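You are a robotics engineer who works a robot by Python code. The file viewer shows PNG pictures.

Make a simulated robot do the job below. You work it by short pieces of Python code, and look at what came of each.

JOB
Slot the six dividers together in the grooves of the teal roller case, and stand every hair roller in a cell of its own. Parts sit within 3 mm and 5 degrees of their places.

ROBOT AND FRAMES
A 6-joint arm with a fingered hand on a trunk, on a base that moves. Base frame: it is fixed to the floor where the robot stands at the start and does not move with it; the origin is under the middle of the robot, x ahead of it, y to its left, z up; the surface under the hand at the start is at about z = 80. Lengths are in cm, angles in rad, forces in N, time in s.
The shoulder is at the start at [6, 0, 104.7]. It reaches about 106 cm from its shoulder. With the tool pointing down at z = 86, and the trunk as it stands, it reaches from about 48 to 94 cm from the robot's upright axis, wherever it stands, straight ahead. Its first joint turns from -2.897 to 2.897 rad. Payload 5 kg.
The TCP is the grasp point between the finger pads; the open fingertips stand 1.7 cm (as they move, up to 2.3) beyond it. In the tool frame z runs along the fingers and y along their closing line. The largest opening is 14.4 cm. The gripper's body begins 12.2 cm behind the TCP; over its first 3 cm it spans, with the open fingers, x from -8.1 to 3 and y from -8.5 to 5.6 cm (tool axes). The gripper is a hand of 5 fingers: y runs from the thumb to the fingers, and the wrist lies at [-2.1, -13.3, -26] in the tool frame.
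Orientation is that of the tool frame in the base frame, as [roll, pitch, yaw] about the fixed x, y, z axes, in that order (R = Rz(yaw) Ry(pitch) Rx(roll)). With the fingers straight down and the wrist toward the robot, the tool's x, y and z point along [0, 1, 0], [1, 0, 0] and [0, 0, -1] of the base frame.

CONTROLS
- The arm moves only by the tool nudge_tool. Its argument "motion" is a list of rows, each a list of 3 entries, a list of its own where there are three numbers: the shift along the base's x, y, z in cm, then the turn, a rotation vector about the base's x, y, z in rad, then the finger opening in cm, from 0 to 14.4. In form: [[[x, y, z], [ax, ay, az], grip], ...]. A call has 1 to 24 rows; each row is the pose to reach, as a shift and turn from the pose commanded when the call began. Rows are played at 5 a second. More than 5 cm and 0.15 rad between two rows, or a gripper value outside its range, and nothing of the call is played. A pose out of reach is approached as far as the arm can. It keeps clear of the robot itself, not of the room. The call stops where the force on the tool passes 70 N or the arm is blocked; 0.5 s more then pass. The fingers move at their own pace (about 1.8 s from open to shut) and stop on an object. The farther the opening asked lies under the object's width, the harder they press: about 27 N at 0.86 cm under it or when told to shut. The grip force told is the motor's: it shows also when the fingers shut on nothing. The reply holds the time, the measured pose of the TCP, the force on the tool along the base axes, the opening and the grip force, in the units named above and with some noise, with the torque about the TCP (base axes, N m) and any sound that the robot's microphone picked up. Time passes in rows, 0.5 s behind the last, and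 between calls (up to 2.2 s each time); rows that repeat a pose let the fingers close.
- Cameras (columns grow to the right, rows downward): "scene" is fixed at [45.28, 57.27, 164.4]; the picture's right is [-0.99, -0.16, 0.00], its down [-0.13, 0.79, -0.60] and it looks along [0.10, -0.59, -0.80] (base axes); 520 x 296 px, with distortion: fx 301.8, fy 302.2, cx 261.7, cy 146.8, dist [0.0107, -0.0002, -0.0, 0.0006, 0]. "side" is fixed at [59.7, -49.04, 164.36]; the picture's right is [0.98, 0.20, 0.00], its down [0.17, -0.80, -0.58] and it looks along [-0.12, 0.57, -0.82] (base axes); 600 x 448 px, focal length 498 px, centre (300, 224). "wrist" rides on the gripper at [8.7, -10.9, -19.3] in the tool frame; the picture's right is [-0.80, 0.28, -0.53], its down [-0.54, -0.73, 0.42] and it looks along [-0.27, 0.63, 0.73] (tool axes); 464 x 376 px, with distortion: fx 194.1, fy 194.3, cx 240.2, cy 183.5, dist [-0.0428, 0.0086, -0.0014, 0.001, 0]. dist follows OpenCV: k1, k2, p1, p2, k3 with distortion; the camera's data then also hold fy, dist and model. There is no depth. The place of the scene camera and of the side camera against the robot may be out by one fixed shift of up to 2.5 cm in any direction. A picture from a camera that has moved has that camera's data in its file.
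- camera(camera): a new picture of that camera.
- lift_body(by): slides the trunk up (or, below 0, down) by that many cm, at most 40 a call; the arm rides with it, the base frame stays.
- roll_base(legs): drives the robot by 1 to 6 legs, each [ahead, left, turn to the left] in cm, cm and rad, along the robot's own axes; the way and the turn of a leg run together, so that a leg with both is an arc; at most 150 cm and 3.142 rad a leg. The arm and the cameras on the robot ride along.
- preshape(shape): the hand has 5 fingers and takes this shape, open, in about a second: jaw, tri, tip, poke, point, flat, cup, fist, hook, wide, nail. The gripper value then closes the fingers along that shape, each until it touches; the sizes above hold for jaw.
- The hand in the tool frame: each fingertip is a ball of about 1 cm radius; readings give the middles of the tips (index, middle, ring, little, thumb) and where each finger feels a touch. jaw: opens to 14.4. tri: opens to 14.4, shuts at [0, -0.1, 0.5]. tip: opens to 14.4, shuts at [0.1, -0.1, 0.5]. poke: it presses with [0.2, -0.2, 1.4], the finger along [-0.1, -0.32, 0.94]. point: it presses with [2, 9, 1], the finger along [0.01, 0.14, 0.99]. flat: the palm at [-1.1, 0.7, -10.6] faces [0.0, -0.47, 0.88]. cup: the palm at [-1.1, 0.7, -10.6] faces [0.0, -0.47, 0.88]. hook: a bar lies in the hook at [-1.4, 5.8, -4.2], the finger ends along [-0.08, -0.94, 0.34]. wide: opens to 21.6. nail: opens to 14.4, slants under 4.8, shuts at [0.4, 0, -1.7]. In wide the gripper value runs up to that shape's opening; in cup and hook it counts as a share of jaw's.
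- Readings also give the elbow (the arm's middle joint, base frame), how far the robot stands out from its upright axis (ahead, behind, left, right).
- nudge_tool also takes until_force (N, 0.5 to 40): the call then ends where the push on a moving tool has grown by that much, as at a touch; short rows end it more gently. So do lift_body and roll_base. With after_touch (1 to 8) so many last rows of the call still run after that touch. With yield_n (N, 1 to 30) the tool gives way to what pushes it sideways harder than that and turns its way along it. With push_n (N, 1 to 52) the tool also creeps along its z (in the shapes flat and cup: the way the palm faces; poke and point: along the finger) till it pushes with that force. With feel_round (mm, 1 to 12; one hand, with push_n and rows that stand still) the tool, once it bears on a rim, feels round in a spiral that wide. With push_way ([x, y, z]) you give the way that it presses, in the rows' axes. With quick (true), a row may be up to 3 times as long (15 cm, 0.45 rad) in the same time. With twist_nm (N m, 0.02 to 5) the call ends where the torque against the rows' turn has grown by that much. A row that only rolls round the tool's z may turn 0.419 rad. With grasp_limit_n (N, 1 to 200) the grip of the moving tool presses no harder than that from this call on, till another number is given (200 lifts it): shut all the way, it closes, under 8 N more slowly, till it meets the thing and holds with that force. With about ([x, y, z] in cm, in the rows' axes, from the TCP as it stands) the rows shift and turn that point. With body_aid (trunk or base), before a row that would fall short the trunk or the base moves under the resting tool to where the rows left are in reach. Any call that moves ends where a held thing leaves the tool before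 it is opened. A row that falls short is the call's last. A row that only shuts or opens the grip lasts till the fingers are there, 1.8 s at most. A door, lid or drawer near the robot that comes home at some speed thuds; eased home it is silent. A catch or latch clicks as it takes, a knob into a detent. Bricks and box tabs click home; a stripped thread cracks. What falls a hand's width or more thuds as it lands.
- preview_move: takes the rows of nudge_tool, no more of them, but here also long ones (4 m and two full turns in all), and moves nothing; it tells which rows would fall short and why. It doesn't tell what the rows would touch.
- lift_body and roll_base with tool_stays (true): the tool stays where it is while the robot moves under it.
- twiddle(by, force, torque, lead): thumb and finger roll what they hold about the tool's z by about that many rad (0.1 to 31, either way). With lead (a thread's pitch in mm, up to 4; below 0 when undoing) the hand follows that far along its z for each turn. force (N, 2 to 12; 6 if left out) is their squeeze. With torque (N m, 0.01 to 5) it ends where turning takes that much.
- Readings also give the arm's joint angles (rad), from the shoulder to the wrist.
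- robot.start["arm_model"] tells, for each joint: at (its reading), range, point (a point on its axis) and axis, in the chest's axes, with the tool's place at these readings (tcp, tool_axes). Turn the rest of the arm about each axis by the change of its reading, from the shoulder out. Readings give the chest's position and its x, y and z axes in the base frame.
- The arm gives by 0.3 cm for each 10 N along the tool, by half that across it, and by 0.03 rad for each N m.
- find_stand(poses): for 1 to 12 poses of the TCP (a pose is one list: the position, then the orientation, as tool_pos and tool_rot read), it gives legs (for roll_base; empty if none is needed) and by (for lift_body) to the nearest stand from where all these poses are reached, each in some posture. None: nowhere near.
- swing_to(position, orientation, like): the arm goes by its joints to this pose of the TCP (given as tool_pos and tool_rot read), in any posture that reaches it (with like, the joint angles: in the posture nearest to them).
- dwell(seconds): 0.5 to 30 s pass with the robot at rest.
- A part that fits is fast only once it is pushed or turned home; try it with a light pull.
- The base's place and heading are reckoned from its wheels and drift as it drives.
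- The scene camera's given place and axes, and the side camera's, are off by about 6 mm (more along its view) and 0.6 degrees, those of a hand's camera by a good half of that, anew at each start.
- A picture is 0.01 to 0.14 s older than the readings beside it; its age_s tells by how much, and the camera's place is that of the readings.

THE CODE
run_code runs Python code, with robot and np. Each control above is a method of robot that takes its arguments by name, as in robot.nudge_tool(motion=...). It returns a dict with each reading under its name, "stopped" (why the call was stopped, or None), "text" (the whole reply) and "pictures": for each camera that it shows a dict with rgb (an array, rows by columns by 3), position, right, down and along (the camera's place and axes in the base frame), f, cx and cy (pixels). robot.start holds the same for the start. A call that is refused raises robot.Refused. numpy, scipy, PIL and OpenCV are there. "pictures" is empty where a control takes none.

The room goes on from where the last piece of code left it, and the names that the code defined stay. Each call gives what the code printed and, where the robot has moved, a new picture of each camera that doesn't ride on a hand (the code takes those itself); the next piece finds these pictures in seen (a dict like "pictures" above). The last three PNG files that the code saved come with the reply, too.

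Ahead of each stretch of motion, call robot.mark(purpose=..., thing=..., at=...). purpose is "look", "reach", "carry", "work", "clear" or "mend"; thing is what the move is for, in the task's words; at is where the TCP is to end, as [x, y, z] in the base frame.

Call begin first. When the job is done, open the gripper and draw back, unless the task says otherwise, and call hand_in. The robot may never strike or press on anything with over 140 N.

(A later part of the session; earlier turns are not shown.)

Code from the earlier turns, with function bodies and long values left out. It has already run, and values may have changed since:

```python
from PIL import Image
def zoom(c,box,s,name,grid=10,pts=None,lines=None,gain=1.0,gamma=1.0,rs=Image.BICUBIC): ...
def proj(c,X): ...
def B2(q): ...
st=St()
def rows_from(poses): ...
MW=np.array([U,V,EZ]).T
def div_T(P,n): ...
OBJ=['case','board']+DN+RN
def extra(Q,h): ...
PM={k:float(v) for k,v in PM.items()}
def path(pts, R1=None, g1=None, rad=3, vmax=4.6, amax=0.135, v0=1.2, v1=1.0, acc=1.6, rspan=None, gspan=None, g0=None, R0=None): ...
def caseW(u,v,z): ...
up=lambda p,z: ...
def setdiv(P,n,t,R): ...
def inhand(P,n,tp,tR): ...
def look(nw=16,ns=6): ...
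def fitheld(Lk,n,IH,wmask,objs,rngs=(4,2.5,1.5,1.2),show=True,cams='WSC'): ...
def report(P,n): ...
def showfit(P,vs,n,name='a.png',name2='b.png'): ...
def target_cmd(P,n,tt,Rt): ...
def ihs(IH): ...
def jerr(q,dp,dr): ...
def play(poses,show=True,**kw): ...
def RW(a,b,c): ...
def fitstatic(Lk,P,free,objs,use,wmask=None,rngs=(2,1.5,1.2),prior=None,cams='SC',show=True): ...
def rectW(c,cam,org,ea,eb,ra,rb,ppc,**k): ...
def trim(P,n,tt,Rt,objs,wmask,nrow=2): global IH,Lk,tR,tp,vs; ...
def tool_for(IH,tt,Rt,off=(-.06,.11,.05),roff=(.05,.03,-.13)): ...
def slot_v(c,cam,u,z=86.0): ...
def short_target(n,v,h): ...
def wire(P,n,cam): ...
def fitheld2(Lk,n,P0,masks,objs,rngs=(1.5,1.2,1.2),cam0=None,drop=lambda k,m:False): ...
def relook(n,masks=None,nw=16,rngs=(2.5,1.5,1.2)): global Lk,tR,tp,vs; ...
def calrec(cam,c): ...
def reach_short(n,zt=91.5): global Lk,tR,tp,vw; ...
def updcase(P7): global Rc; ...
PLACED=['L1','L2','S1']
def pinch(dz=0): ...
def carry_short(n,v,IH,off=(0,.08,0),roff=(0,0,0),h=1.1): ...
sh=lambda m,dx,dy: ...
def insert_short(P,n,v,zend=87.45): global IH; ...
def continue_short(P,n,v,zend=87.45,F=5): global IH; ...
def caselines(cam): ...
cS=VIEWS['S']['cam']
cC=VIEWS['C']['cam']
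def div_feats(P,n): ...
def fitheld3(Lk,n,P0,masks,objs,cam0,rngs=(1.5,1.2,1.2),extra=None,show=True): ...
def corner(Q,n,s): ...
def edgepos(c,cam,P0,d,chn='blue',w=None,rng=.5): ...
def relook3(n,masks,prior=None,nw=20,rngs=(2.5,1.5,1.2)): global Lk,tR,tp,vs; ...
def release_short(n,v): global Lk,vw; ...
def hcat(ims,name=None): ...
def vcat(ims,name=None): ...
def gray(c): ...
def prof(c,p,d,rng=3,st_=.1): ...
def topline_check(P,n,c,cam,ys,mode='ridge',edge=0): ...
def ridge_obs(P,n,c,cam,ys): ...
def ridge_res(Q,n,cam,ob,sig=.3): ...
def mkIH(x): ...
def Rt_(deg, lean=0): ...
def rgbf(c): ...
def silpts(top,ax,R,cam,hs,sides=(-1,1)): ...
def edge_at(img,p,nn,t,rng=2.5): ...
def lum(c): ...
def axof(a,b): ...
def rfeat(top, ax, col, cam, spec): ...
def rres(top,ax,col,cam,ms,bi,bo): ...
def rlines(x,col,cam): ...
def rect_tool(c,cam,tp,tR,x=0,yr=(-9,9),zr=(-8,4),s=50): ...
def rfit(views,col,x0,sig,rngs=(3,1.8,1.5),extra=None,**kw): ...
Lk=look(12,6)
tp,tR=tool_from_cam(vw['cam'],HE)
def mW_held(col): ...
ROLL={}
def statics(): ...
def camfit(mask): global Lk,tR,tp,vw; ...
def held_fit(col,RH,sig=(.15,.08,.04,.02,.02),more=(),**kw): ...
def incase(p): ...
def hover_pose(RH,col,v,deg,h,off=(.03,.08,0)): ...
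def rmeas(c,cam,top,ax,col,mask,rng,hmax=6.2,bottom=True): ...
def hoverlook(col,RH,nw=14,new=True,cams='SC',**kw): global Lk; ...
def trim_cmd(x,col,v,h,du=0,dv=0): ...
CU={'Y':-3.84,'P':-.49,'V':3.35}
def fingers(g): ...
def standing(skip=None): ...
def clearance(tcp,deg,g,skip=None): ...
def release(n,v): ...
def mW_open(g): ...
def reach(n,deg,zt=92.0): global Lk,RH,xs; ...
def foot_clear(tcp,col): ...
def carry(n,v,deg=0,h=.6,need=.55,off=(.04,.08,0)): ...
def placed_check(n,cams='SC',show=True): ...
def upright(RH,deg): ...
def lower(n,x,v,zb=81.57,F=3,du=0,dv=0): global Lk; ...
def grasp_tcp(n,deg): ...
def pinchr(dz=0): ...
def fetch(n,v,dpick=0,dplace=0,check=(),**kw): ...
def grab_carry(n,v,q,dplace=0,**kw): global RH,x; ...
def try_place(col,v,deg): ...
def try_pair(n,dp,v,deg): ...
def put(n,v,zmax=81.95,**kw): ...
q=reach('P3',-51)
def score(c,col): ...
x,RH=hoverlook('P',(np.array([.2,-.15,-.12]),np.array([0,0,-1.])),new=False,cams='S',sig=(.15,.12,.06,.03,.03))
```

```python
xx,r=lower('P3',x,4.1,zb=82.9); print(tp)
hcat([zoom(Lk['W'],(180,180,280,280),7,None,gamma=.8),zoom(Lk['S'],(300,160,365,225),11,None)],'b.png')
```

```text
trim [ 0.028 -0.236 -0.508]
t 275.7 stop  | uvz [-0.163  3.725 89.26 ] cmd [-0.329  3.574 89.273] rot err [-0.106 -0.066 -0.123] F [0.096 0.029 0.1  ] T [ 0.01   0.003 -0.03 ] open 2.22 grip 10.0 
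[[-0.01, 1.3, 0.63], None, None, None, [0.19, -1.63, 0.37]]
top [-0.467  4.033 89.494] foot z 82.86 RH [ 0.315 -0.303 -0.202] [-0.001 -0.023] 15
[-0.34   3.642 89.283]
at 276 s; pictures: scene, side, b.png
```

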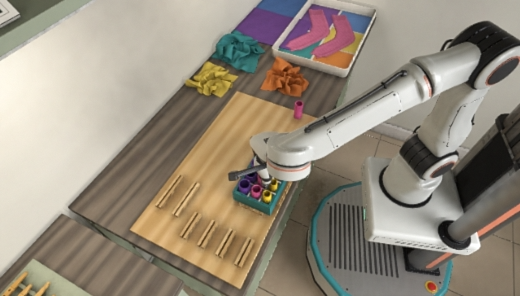

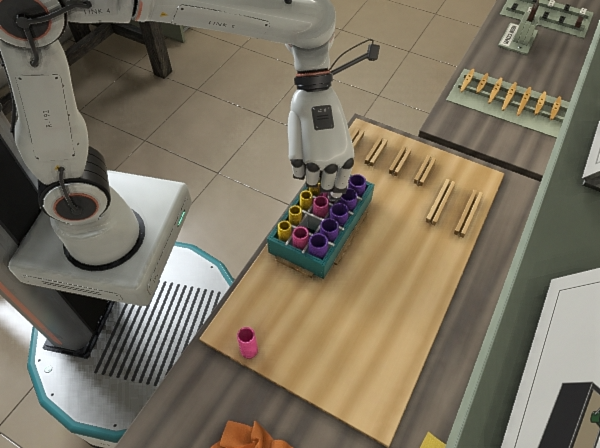

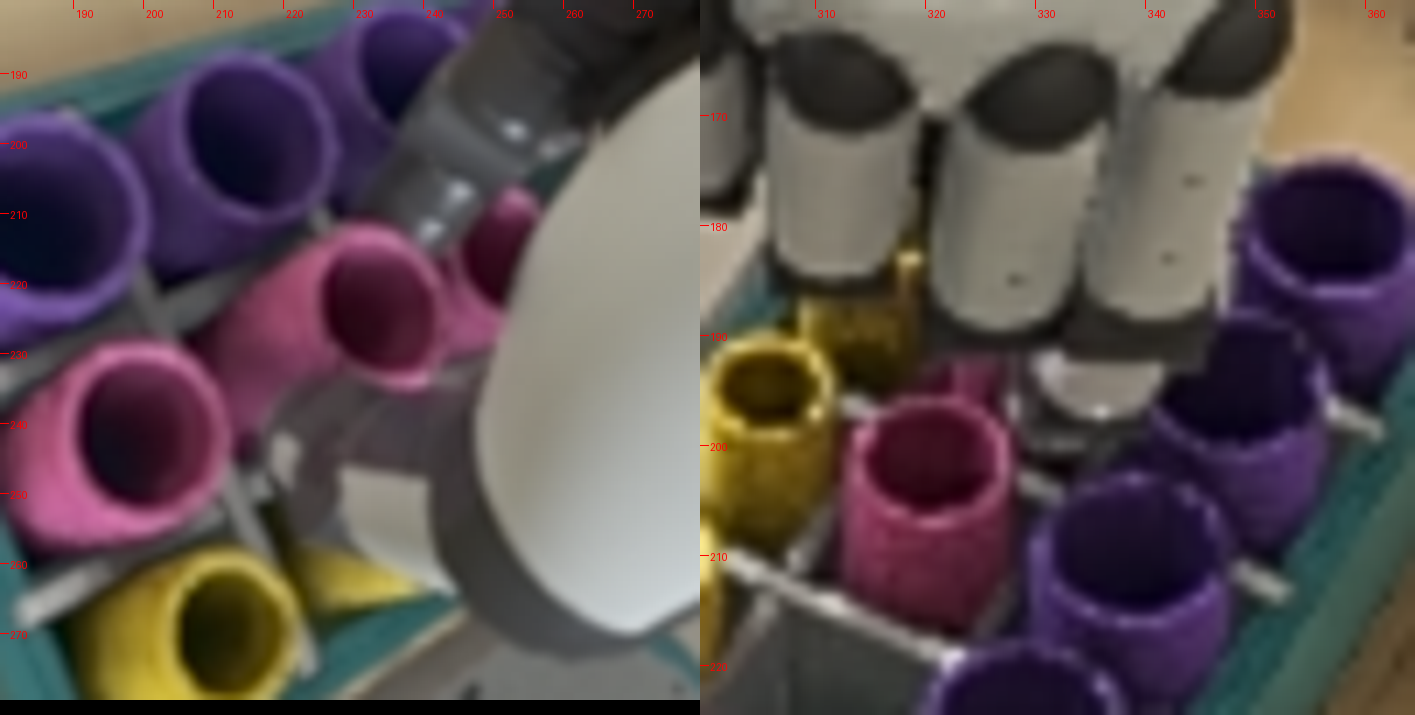

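```python
REL=.6
release('P3',4.1); print(st.r.get('sound'))
Lk=look(8,4); im1=zoom(Lk['W'],(180,180,280,280),7,None,gamma=.8)
q=reach('P4',-51); placed_check('P3')
hcat([im1,zoom(Lk['S'],(260,150,385,285),6,None)],'c.png')
```

```text
t 277.2 stop  | uvz [-0.153  3.728 89.29 ] cmd [-0.329  3.574 89.273] rot err [-0.106 -0.066 -0.123] F [-0.36  -0.529  0.1  ] T [-0.01  -0.003 -0.02 ] open 3.66 grip 0.1 
None
None
rows 11 clear (np.float64(2.0523632155296623), 'V3')
t 280.0 stop  | uvz [  1.327 -29.548  87.26 ] cmd [  1.328 -29.549  87.36 ] rot err [ 0.152  0.049 -0.128] F [-0.073  0.919 -0.2  ] T [-0.048 -0.015  0.   ] open 4.26 grip 0.1 
tool [  1.207 -29.658  87.456] 19 roller moved [-0.008 -0.158] in tool [ 0.206 -0.042 -0.076] 39
placed P3 off [ 0.01 -0.23] top z 88.35 [22, 22]
at 280 s; pictures: scene, side, b.png, c.png
```

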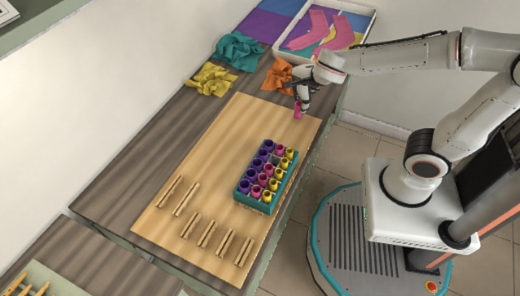

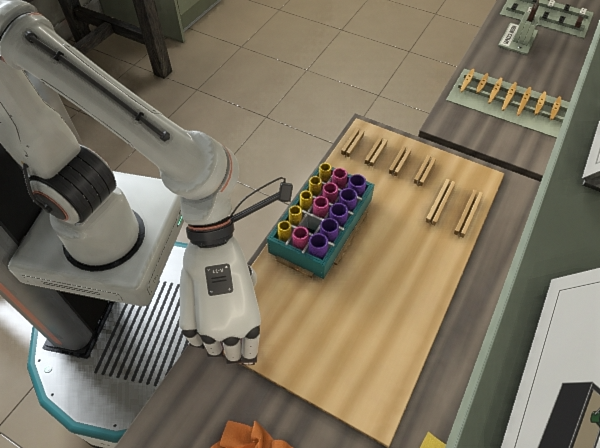

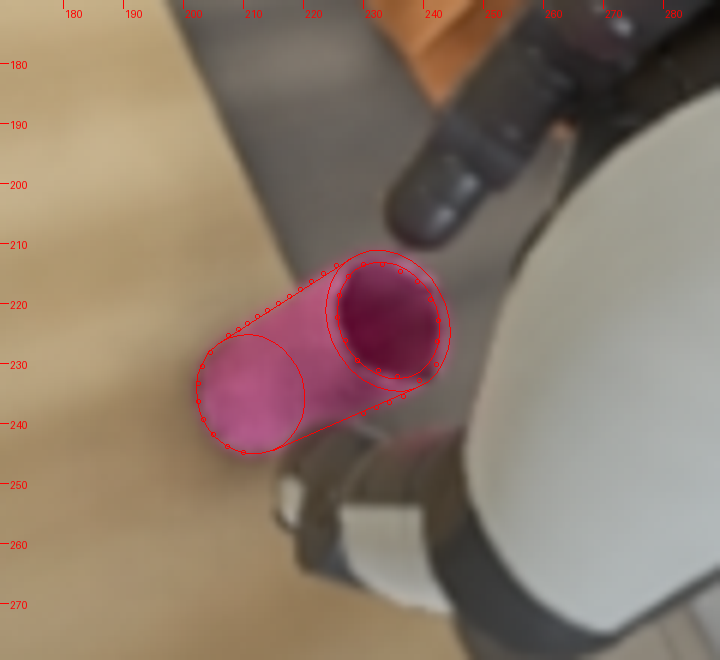

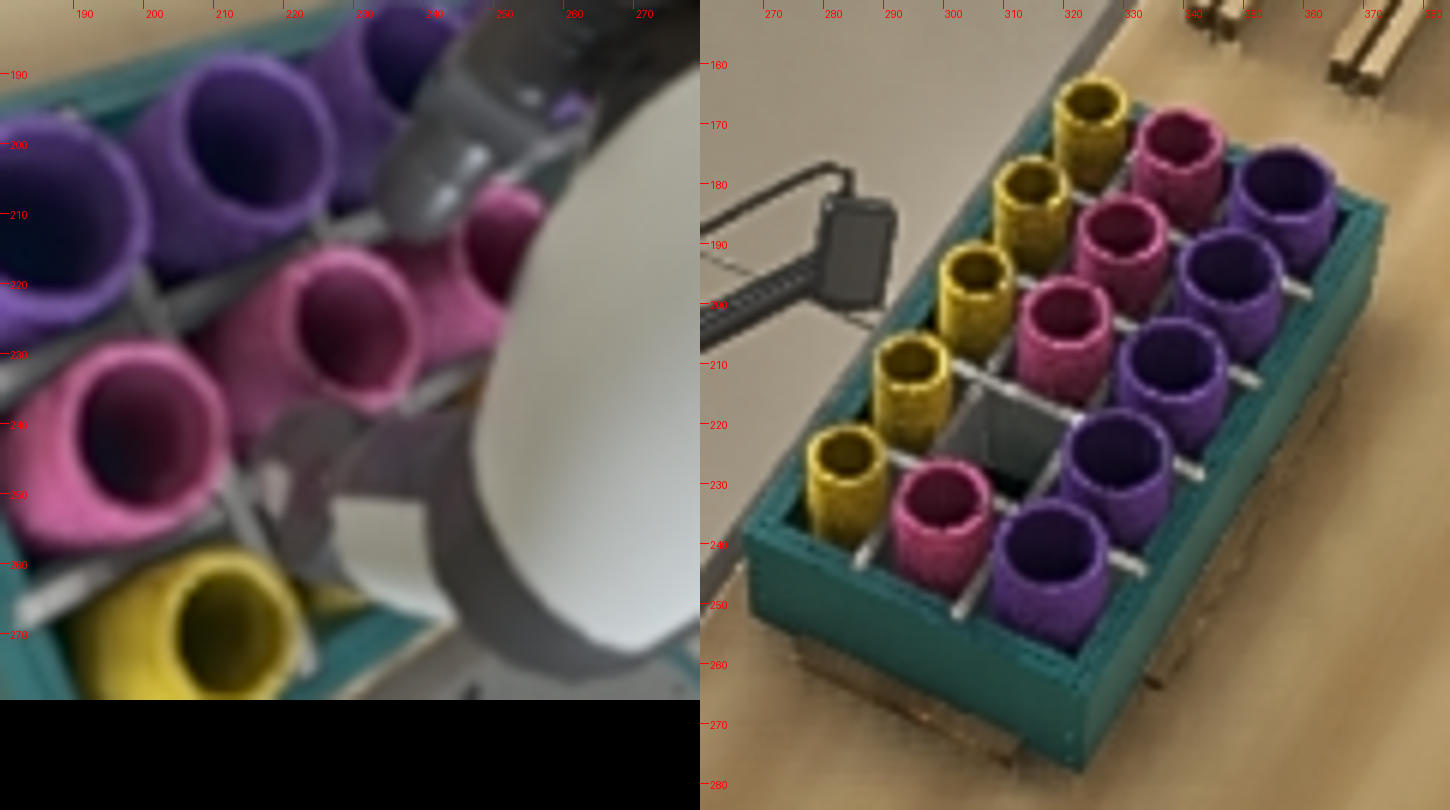

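```python
p=st.cp+st.cR@np.array([.14,.04,0])
r=play([(p,st.cR,st.g),(p,st.cR,0)],grasp_limit_n=10); print(r['fingertips'][::4],r.get('touch'))
assert r['grip_force']>6 and r['touch'][0] is not None and r['touch'][4] is not None
RH=(np.array([.12,-.13,-.14]),np.array([0,.005,-1.]))
carry('P4',-4.1,-51,off=(0,.12,0)); x,RH=hoverlook('P',RH,cams='S',sig=(.15,.12,.06,.03,.03))
```

```text
t 282.5 stop  | uvz [  1.491 -29.435  87.27 ] cmd [  1.462 -29.492  87.36 ] rot err [ 0.062 -0.023 -0.128] F [ 0.044 -0.823  0.7  ] T [-0.015  0.016 -0.02 ] open 2.35 grip 9.6 
[[0.04, 2.11, 0.65], [0.0, -2.38, 0.35]] [[-0.12, 1.32, 0.6], None, None, None, [0.2, -1.59, 0.3]]
carry z 96.3 [4, 1.6] rows 11 (np.float64(0.6904188231109832), 'V3') (np.float64(0.8905343883755357), 'P1')
t 285.2 stop  | uvz [-0.285 -4.243 93.03 ] cmd [-0.352 -4.359 93.091] rot err [-0.081  0.229 -0.128] F [-0.346  0.103 -0.5  ] T [ 0.026  0.018 -0.01 ] open 2.35 grip 10.0 
[[0.0, 1.37, 0.7], None, None, None, [0.17, -1.61, 0.43]]
tool [-0.429 -4.245 93.004] top [-0.609 -4.169 93.217] bottom [-0.602 -4.16  86.587] tilt [-0.1 -0.1] RH [ 0.049 -0.107 -0.213] [0.003 0.007] [33, 13] 111 [-0.346  0.434 -0.35   0.185]
at 285 s; pictures: scene, side, a.png
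```

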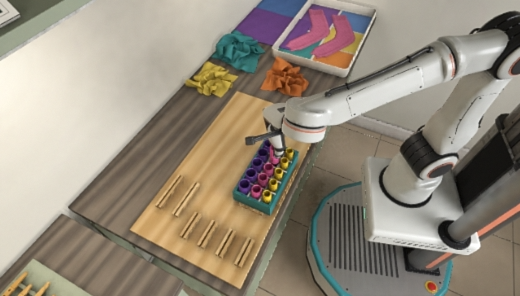

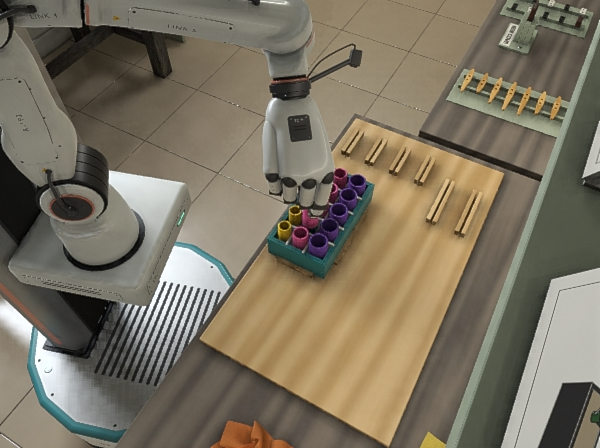

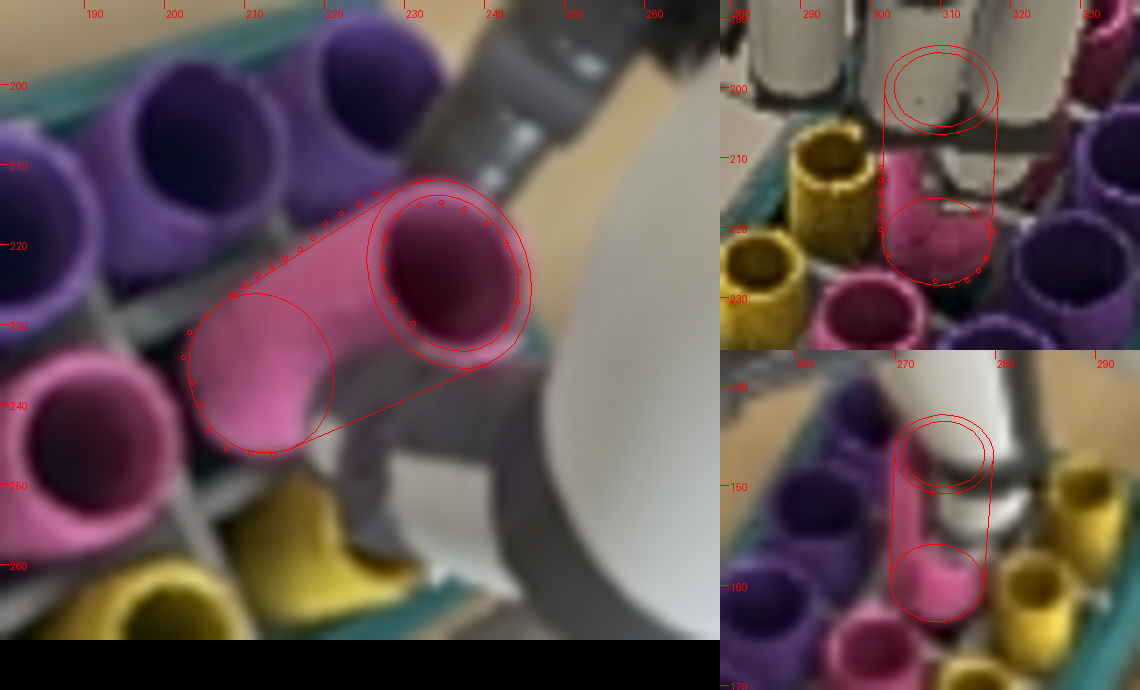

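```python
xx,r=lower('P4',x,-4.1,zb=82.82,dv=.05); print(tp,r['stopped'])
hcat([zoom(Lk['W'],(180,180,280,280),7,None,gamma=.8),zoom(Lk['S'],(278,190,343,255),11,None)],'b.png')
```

```text
trim [ 0.119  0.119 -0.287]
t 287.8 stop  | uvz [-0.078 -4.033 89.3  ] cmd [-0.233 -4.24  89.324] rot err [ 0.033  0.125 -0.128] F [-0.404  0.294  0.7  ] T [0.   0.   0.01] open 2.35 grip 9.5 
[[-0.01, 1.44, 0.54], None, None, None, [0.2, -1.68, 0.37]]
top [-0.44  -3.971 89.475] foot z 82.85 RH [ 0.062 -0.129 -0.214] [0.001 0.015] 16
[-0.256 -4.073 89.262] None
at 288 s; pictures: scene, side, b.png
```

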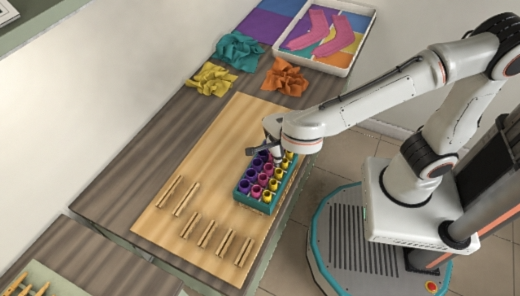

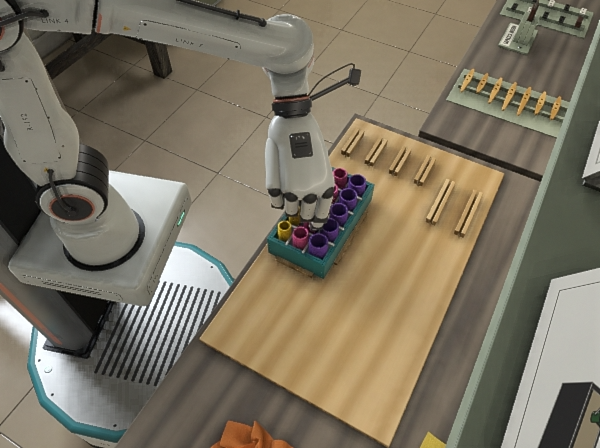

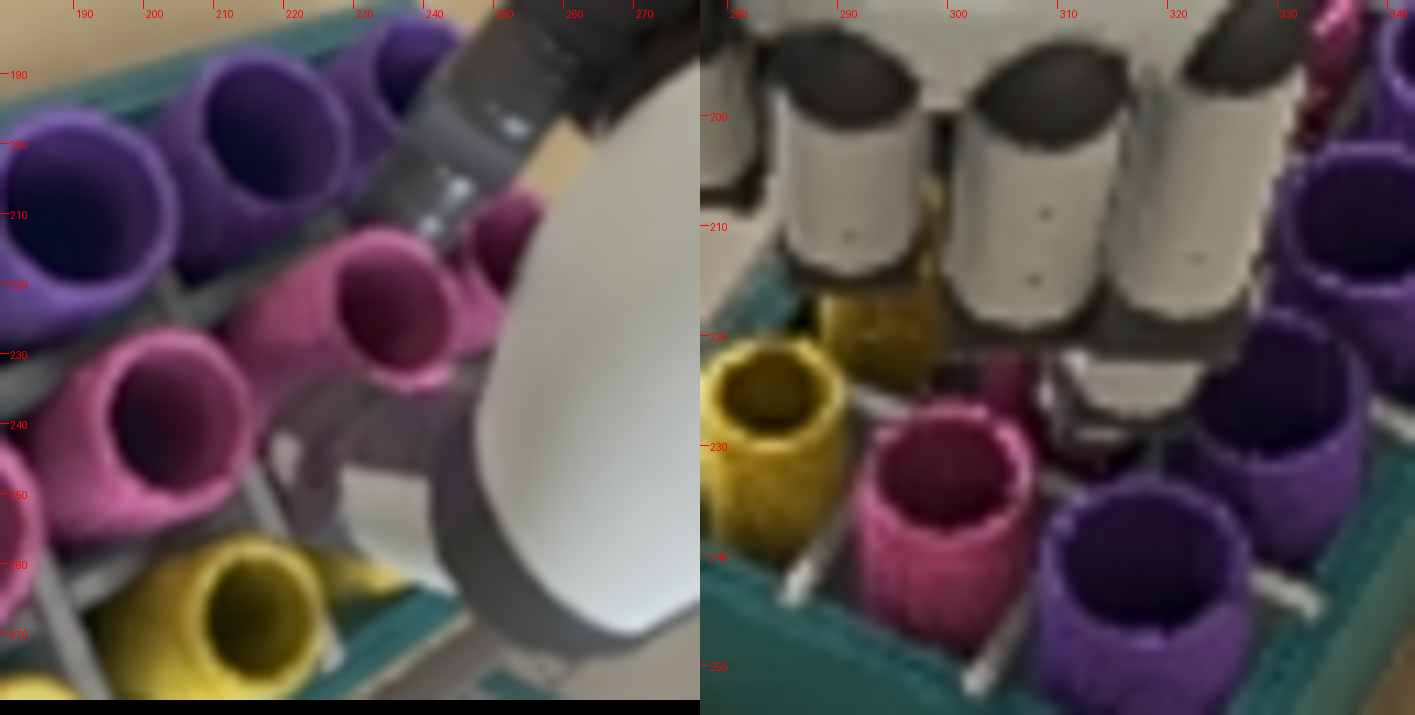

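```python
release('P4',-4.1); print(st.r.get('sound'))
pe=B2(np.array([1.0,-27.,97.]))
robot.mark(purpose='clear',thing='hair roller',at=pe.round(1).tolist())
poses=path([st.cp,up(st.cp,95.),pe],None,10.,rad=3,v0=.8,v1=.8,acc=1.3,gspan=(4,0)); print(len(poses))
pv=robot.preview_move(motion=rows_from(poses)); assert 'every row is in reach' in pv['text'],pv['text']
r=play(poses)
Lk=look(4,20)
hcat([zoom(Lk['S'],(258,152,385,285),7,None),zoom(Lk['C'],(222,128,308,222),10,None)],'a.png')
```

```text
t 289.3 stop  | uvz [-0.078 -4.033 89.31 ] cmd [-0.233 -4.24  89.324] rot err [ 0.033  0.125 -0.128] F [0.404 1.066 0.2  ] T [-0.01  -0.003  0.01 ] open 3.28 grip 0.1 
None
None
9
t 291.6 stop  | uvz [  1.048 -26.872  96.99 ] cmd [  1. -27.  97.] rot err [ 0.203  0.188 -0.185] F [-0.838 -0.676  0.6  ] T [ 0.012 -0.007 -0.01 ] open 9.75 grip 0.0
at 292 s; pictures: scene, side, a.png
```

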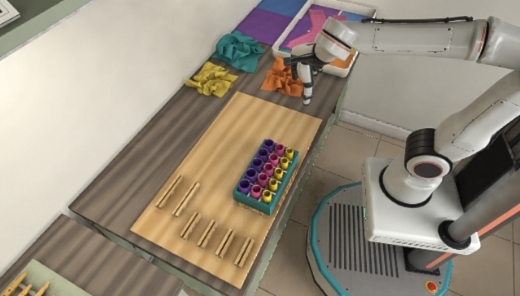

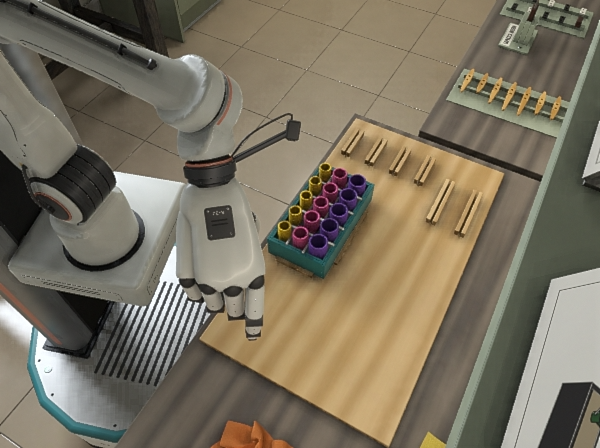

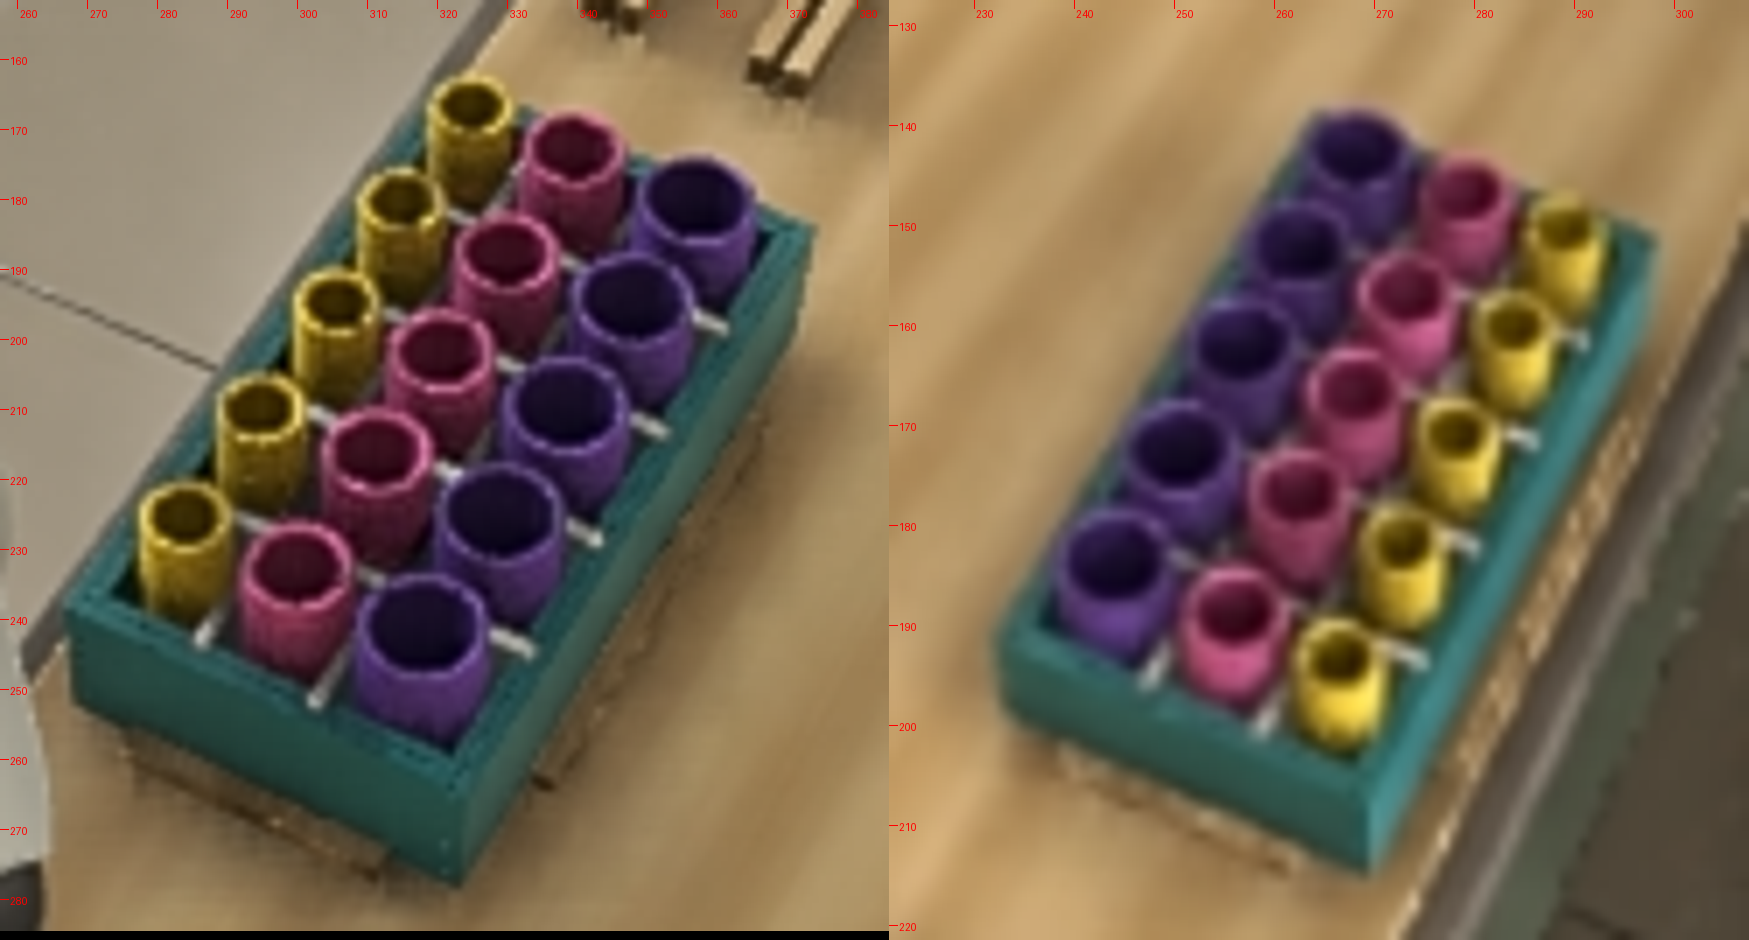

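```python
Pf,_=fitstatic(Lk,PM,['cu','cv','cyaw'],OBJ,['case'],cams='SC')
LS_=[];LC_=[]
for n in sorted(ROLL,key=lambda n:(n[0],ROLL[n][1])):
    c0=ROLL[n]
    # inner ring only
    x_,M,sd=rfit([(Lk['S'],cS,None),(Lk['C'],cC,None)],n[0],np.r_[c0,88.27,0,0],np.array([.4,.4,.2,.002,.002]),hmax=.5,bottom=False,rngs=(2,1.5,1.2))
    x2,M2,sd=rfit([(Lk['S'],cS,None),(Lk['C'],cC,None)],n[0],np.r_[c0,88.27,0,0],np.array([.4,.4,.2,.002,.002]),hmax=2,bottom=False)
    print(n,incase(np.r_[c0,0])[:2].round(1),'ring off',(x_[:2]-c0).round(2),'z',x_[2].round(2),[len(m) for m in M],'| with sides',(x2[:2]-c0).round(2),x2[2].round(2))
    LS_+=rlines(np.r_[c0,88.27,0,0],n[0],cS)[:1]; LC_+=rlines(np.r_[c0,88.27,0,0],n[0],cC)[:1]
pS=[];pC=[]
for n in PLACED:
    t,R=div_T(PM,n); L=PM['LL' if n[0]=='L' else 'LS']/2
    for s in(-1,1):
        seg=[t+R@[0,s*L,0],t+R@[0,s*(L-.9),0]]; LS_.append([proj(cS,p) for p in seg]); LC_.append([proj(cC,p) for p in seg])
hcat([zoom(Lk['S'],(258,152,385,285),7,None,lines=LS_),zoom(Lk['C'],(222,128,308,222),10,None,lines=LC_)],'a.png')
s0=robot.start['pictures']
vcat([hcat([Image.fromarray(s0['side']['rgb']),Image.fromarray(Lk['S']['rgb'].astype(np.uint8))]),hcat([Image.fromarray(s0['scene']['rgb']),Image.fromarray(Lk['C']['rgb'].astype(np.uint8))])],'b.png')
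```

```text
{'cu': (0.1701, 0.009), 'cv': (0.0596, 0.009), 'cyaw': (-0.0041, 0.001)}
P1 [-0.5 -8.2] ring off [ 0.08 -0.03] z 88.35 [16, 14] | with sides [ 0.09 -0.03] 88.35
P4 [-0.5 -4.1] ring off [0.1  0.19] z 88.32 [16, 16] | with sides [0.11 0.19] 88.32
P2 [-0.5 -0. ] ring off [ 0.02 -0.04] z 88.29 [16, 16] | with sides [ 0.03 -0.04] 88.29
P3 [-0.5  4.1] ring off [ 0.01 -0.23] z 88.34 [16, 16] | with sides [ 0.02 -0.23] 88.34
P5 [-0.5  8.2] ring off [-0.08  0.07] z 88.35 [16, 16] | with sides [-0.07  0.08] 88.35
V1 [ 3.4 -8.2] ring off [-0.02 -0.1 ] z 88.4 [16, 8] | with sides [-0.01 -0.1 ] 88.41
V3 [ 3.4 -4.1] ring off [0.08 0.  ] z 88.32 [16, 16] | with sides [0.09 0.01] 88.32
V2 [3.4 0. ] ring off [ 0.   -0.07] z 88.34 [16, 16] | with sides [ 0.02 -0.06] 88.33
V5 [3.4 4.1] ring off [-0.01 -0.  ] z 88.34 [16, 16] | with sides [0. 0.] 88.33
V4 [3.4 8.2] ring off [-0.04  0.06] z 88.37 [11, 16] | with sides [-0.02  0.07] 88.37
Y4 [-3.8 -8.2] ring off [ 0.06 -0.03] z 88.29 [16, 16] | with sides [ 0.05 -0.03] 88.29
Y3 [-3.8 -4.1] ring off [ 0.03 -0.08] z 88.3 [16, 16] | with sides [ 0.03 -0.07] 88.3
Y2 [-3.8  0. ] ring off [0.08 0.06] z 88.27 [16, 16] | with sides [0.08 0.06] 88.27
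Y1 [-3.8  4.1] ring off [-0.09  0.04] z 88.31 [16, 16] | with sides [-0.09  0.05] 88.31
Y5 [-3.8  8.2] ring off [-0.03  0.11] z 88.28 [16, 16] | with sides [-0.03  0.11] 88.28
at 292 s; pictures: a.png, b.png
```

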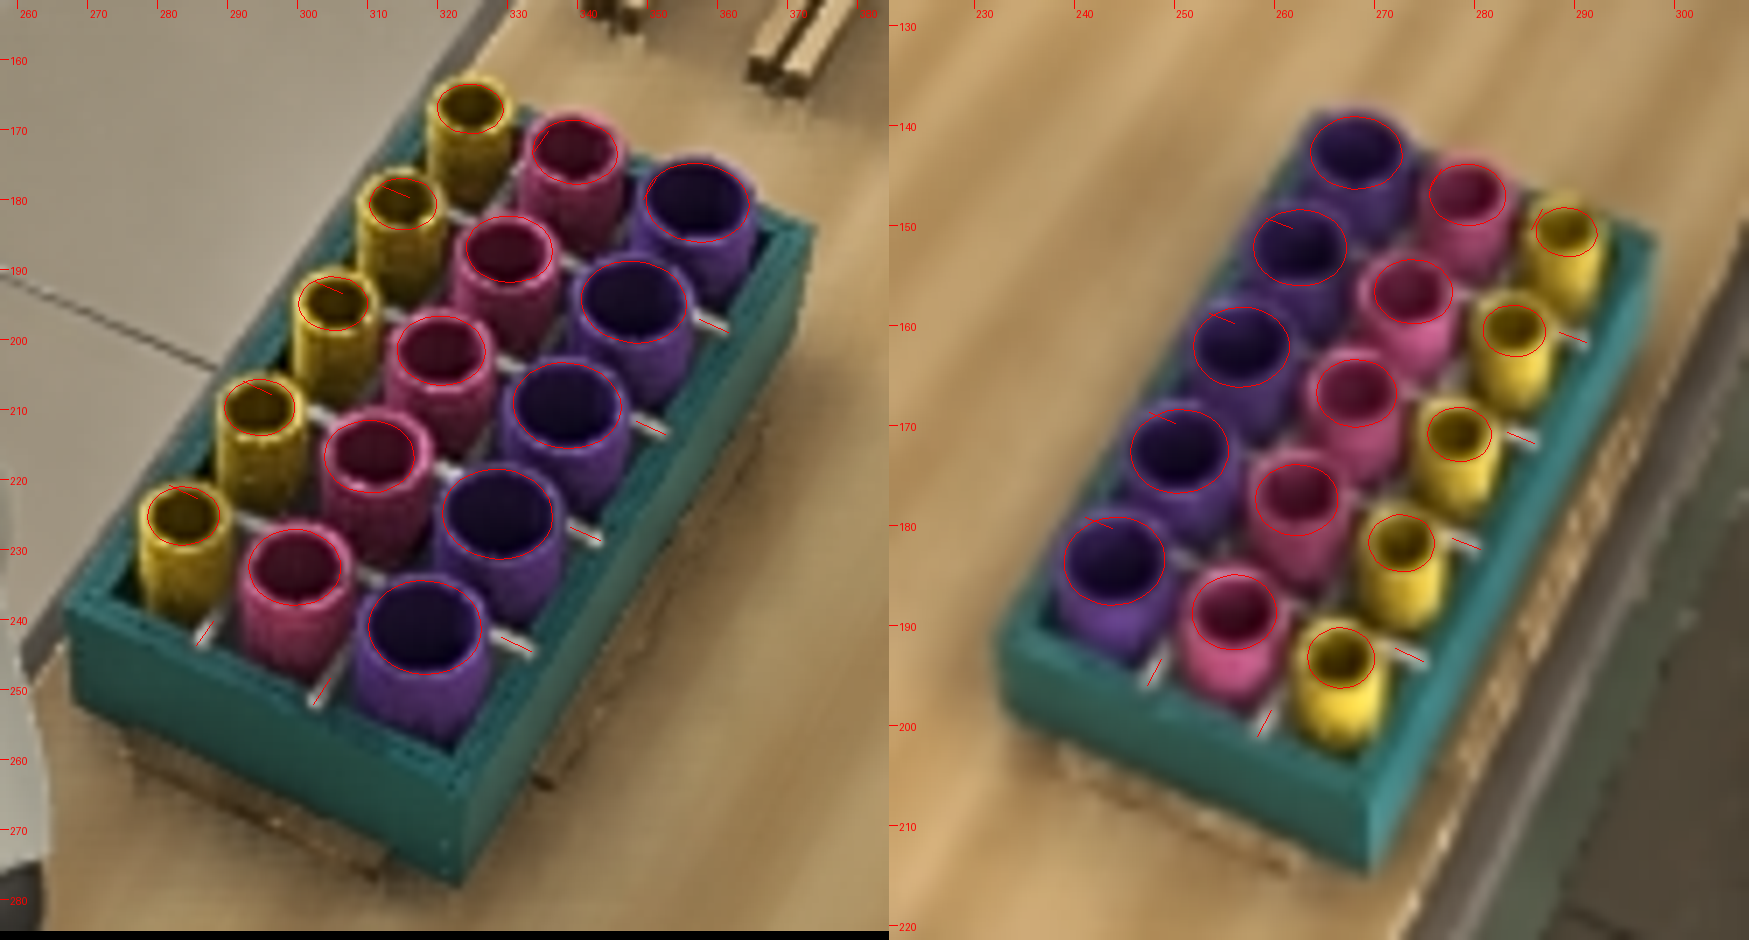

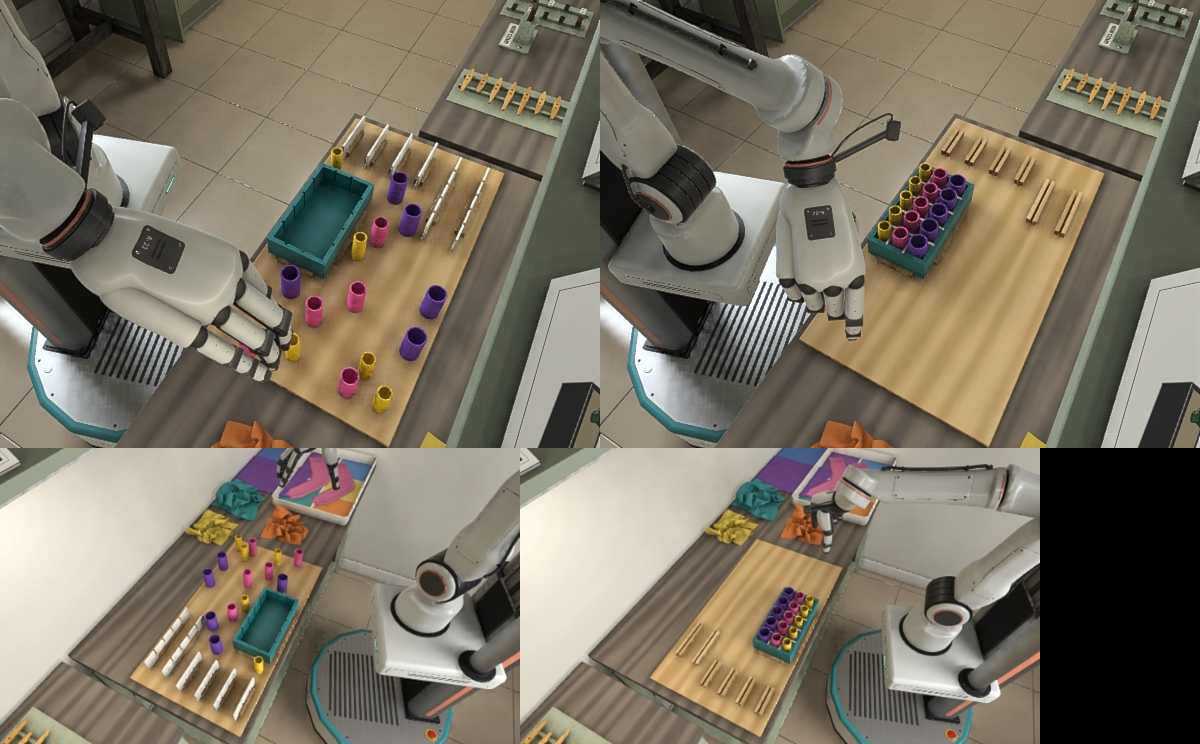

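Request:
hand_in()

```text
Handed in.
```

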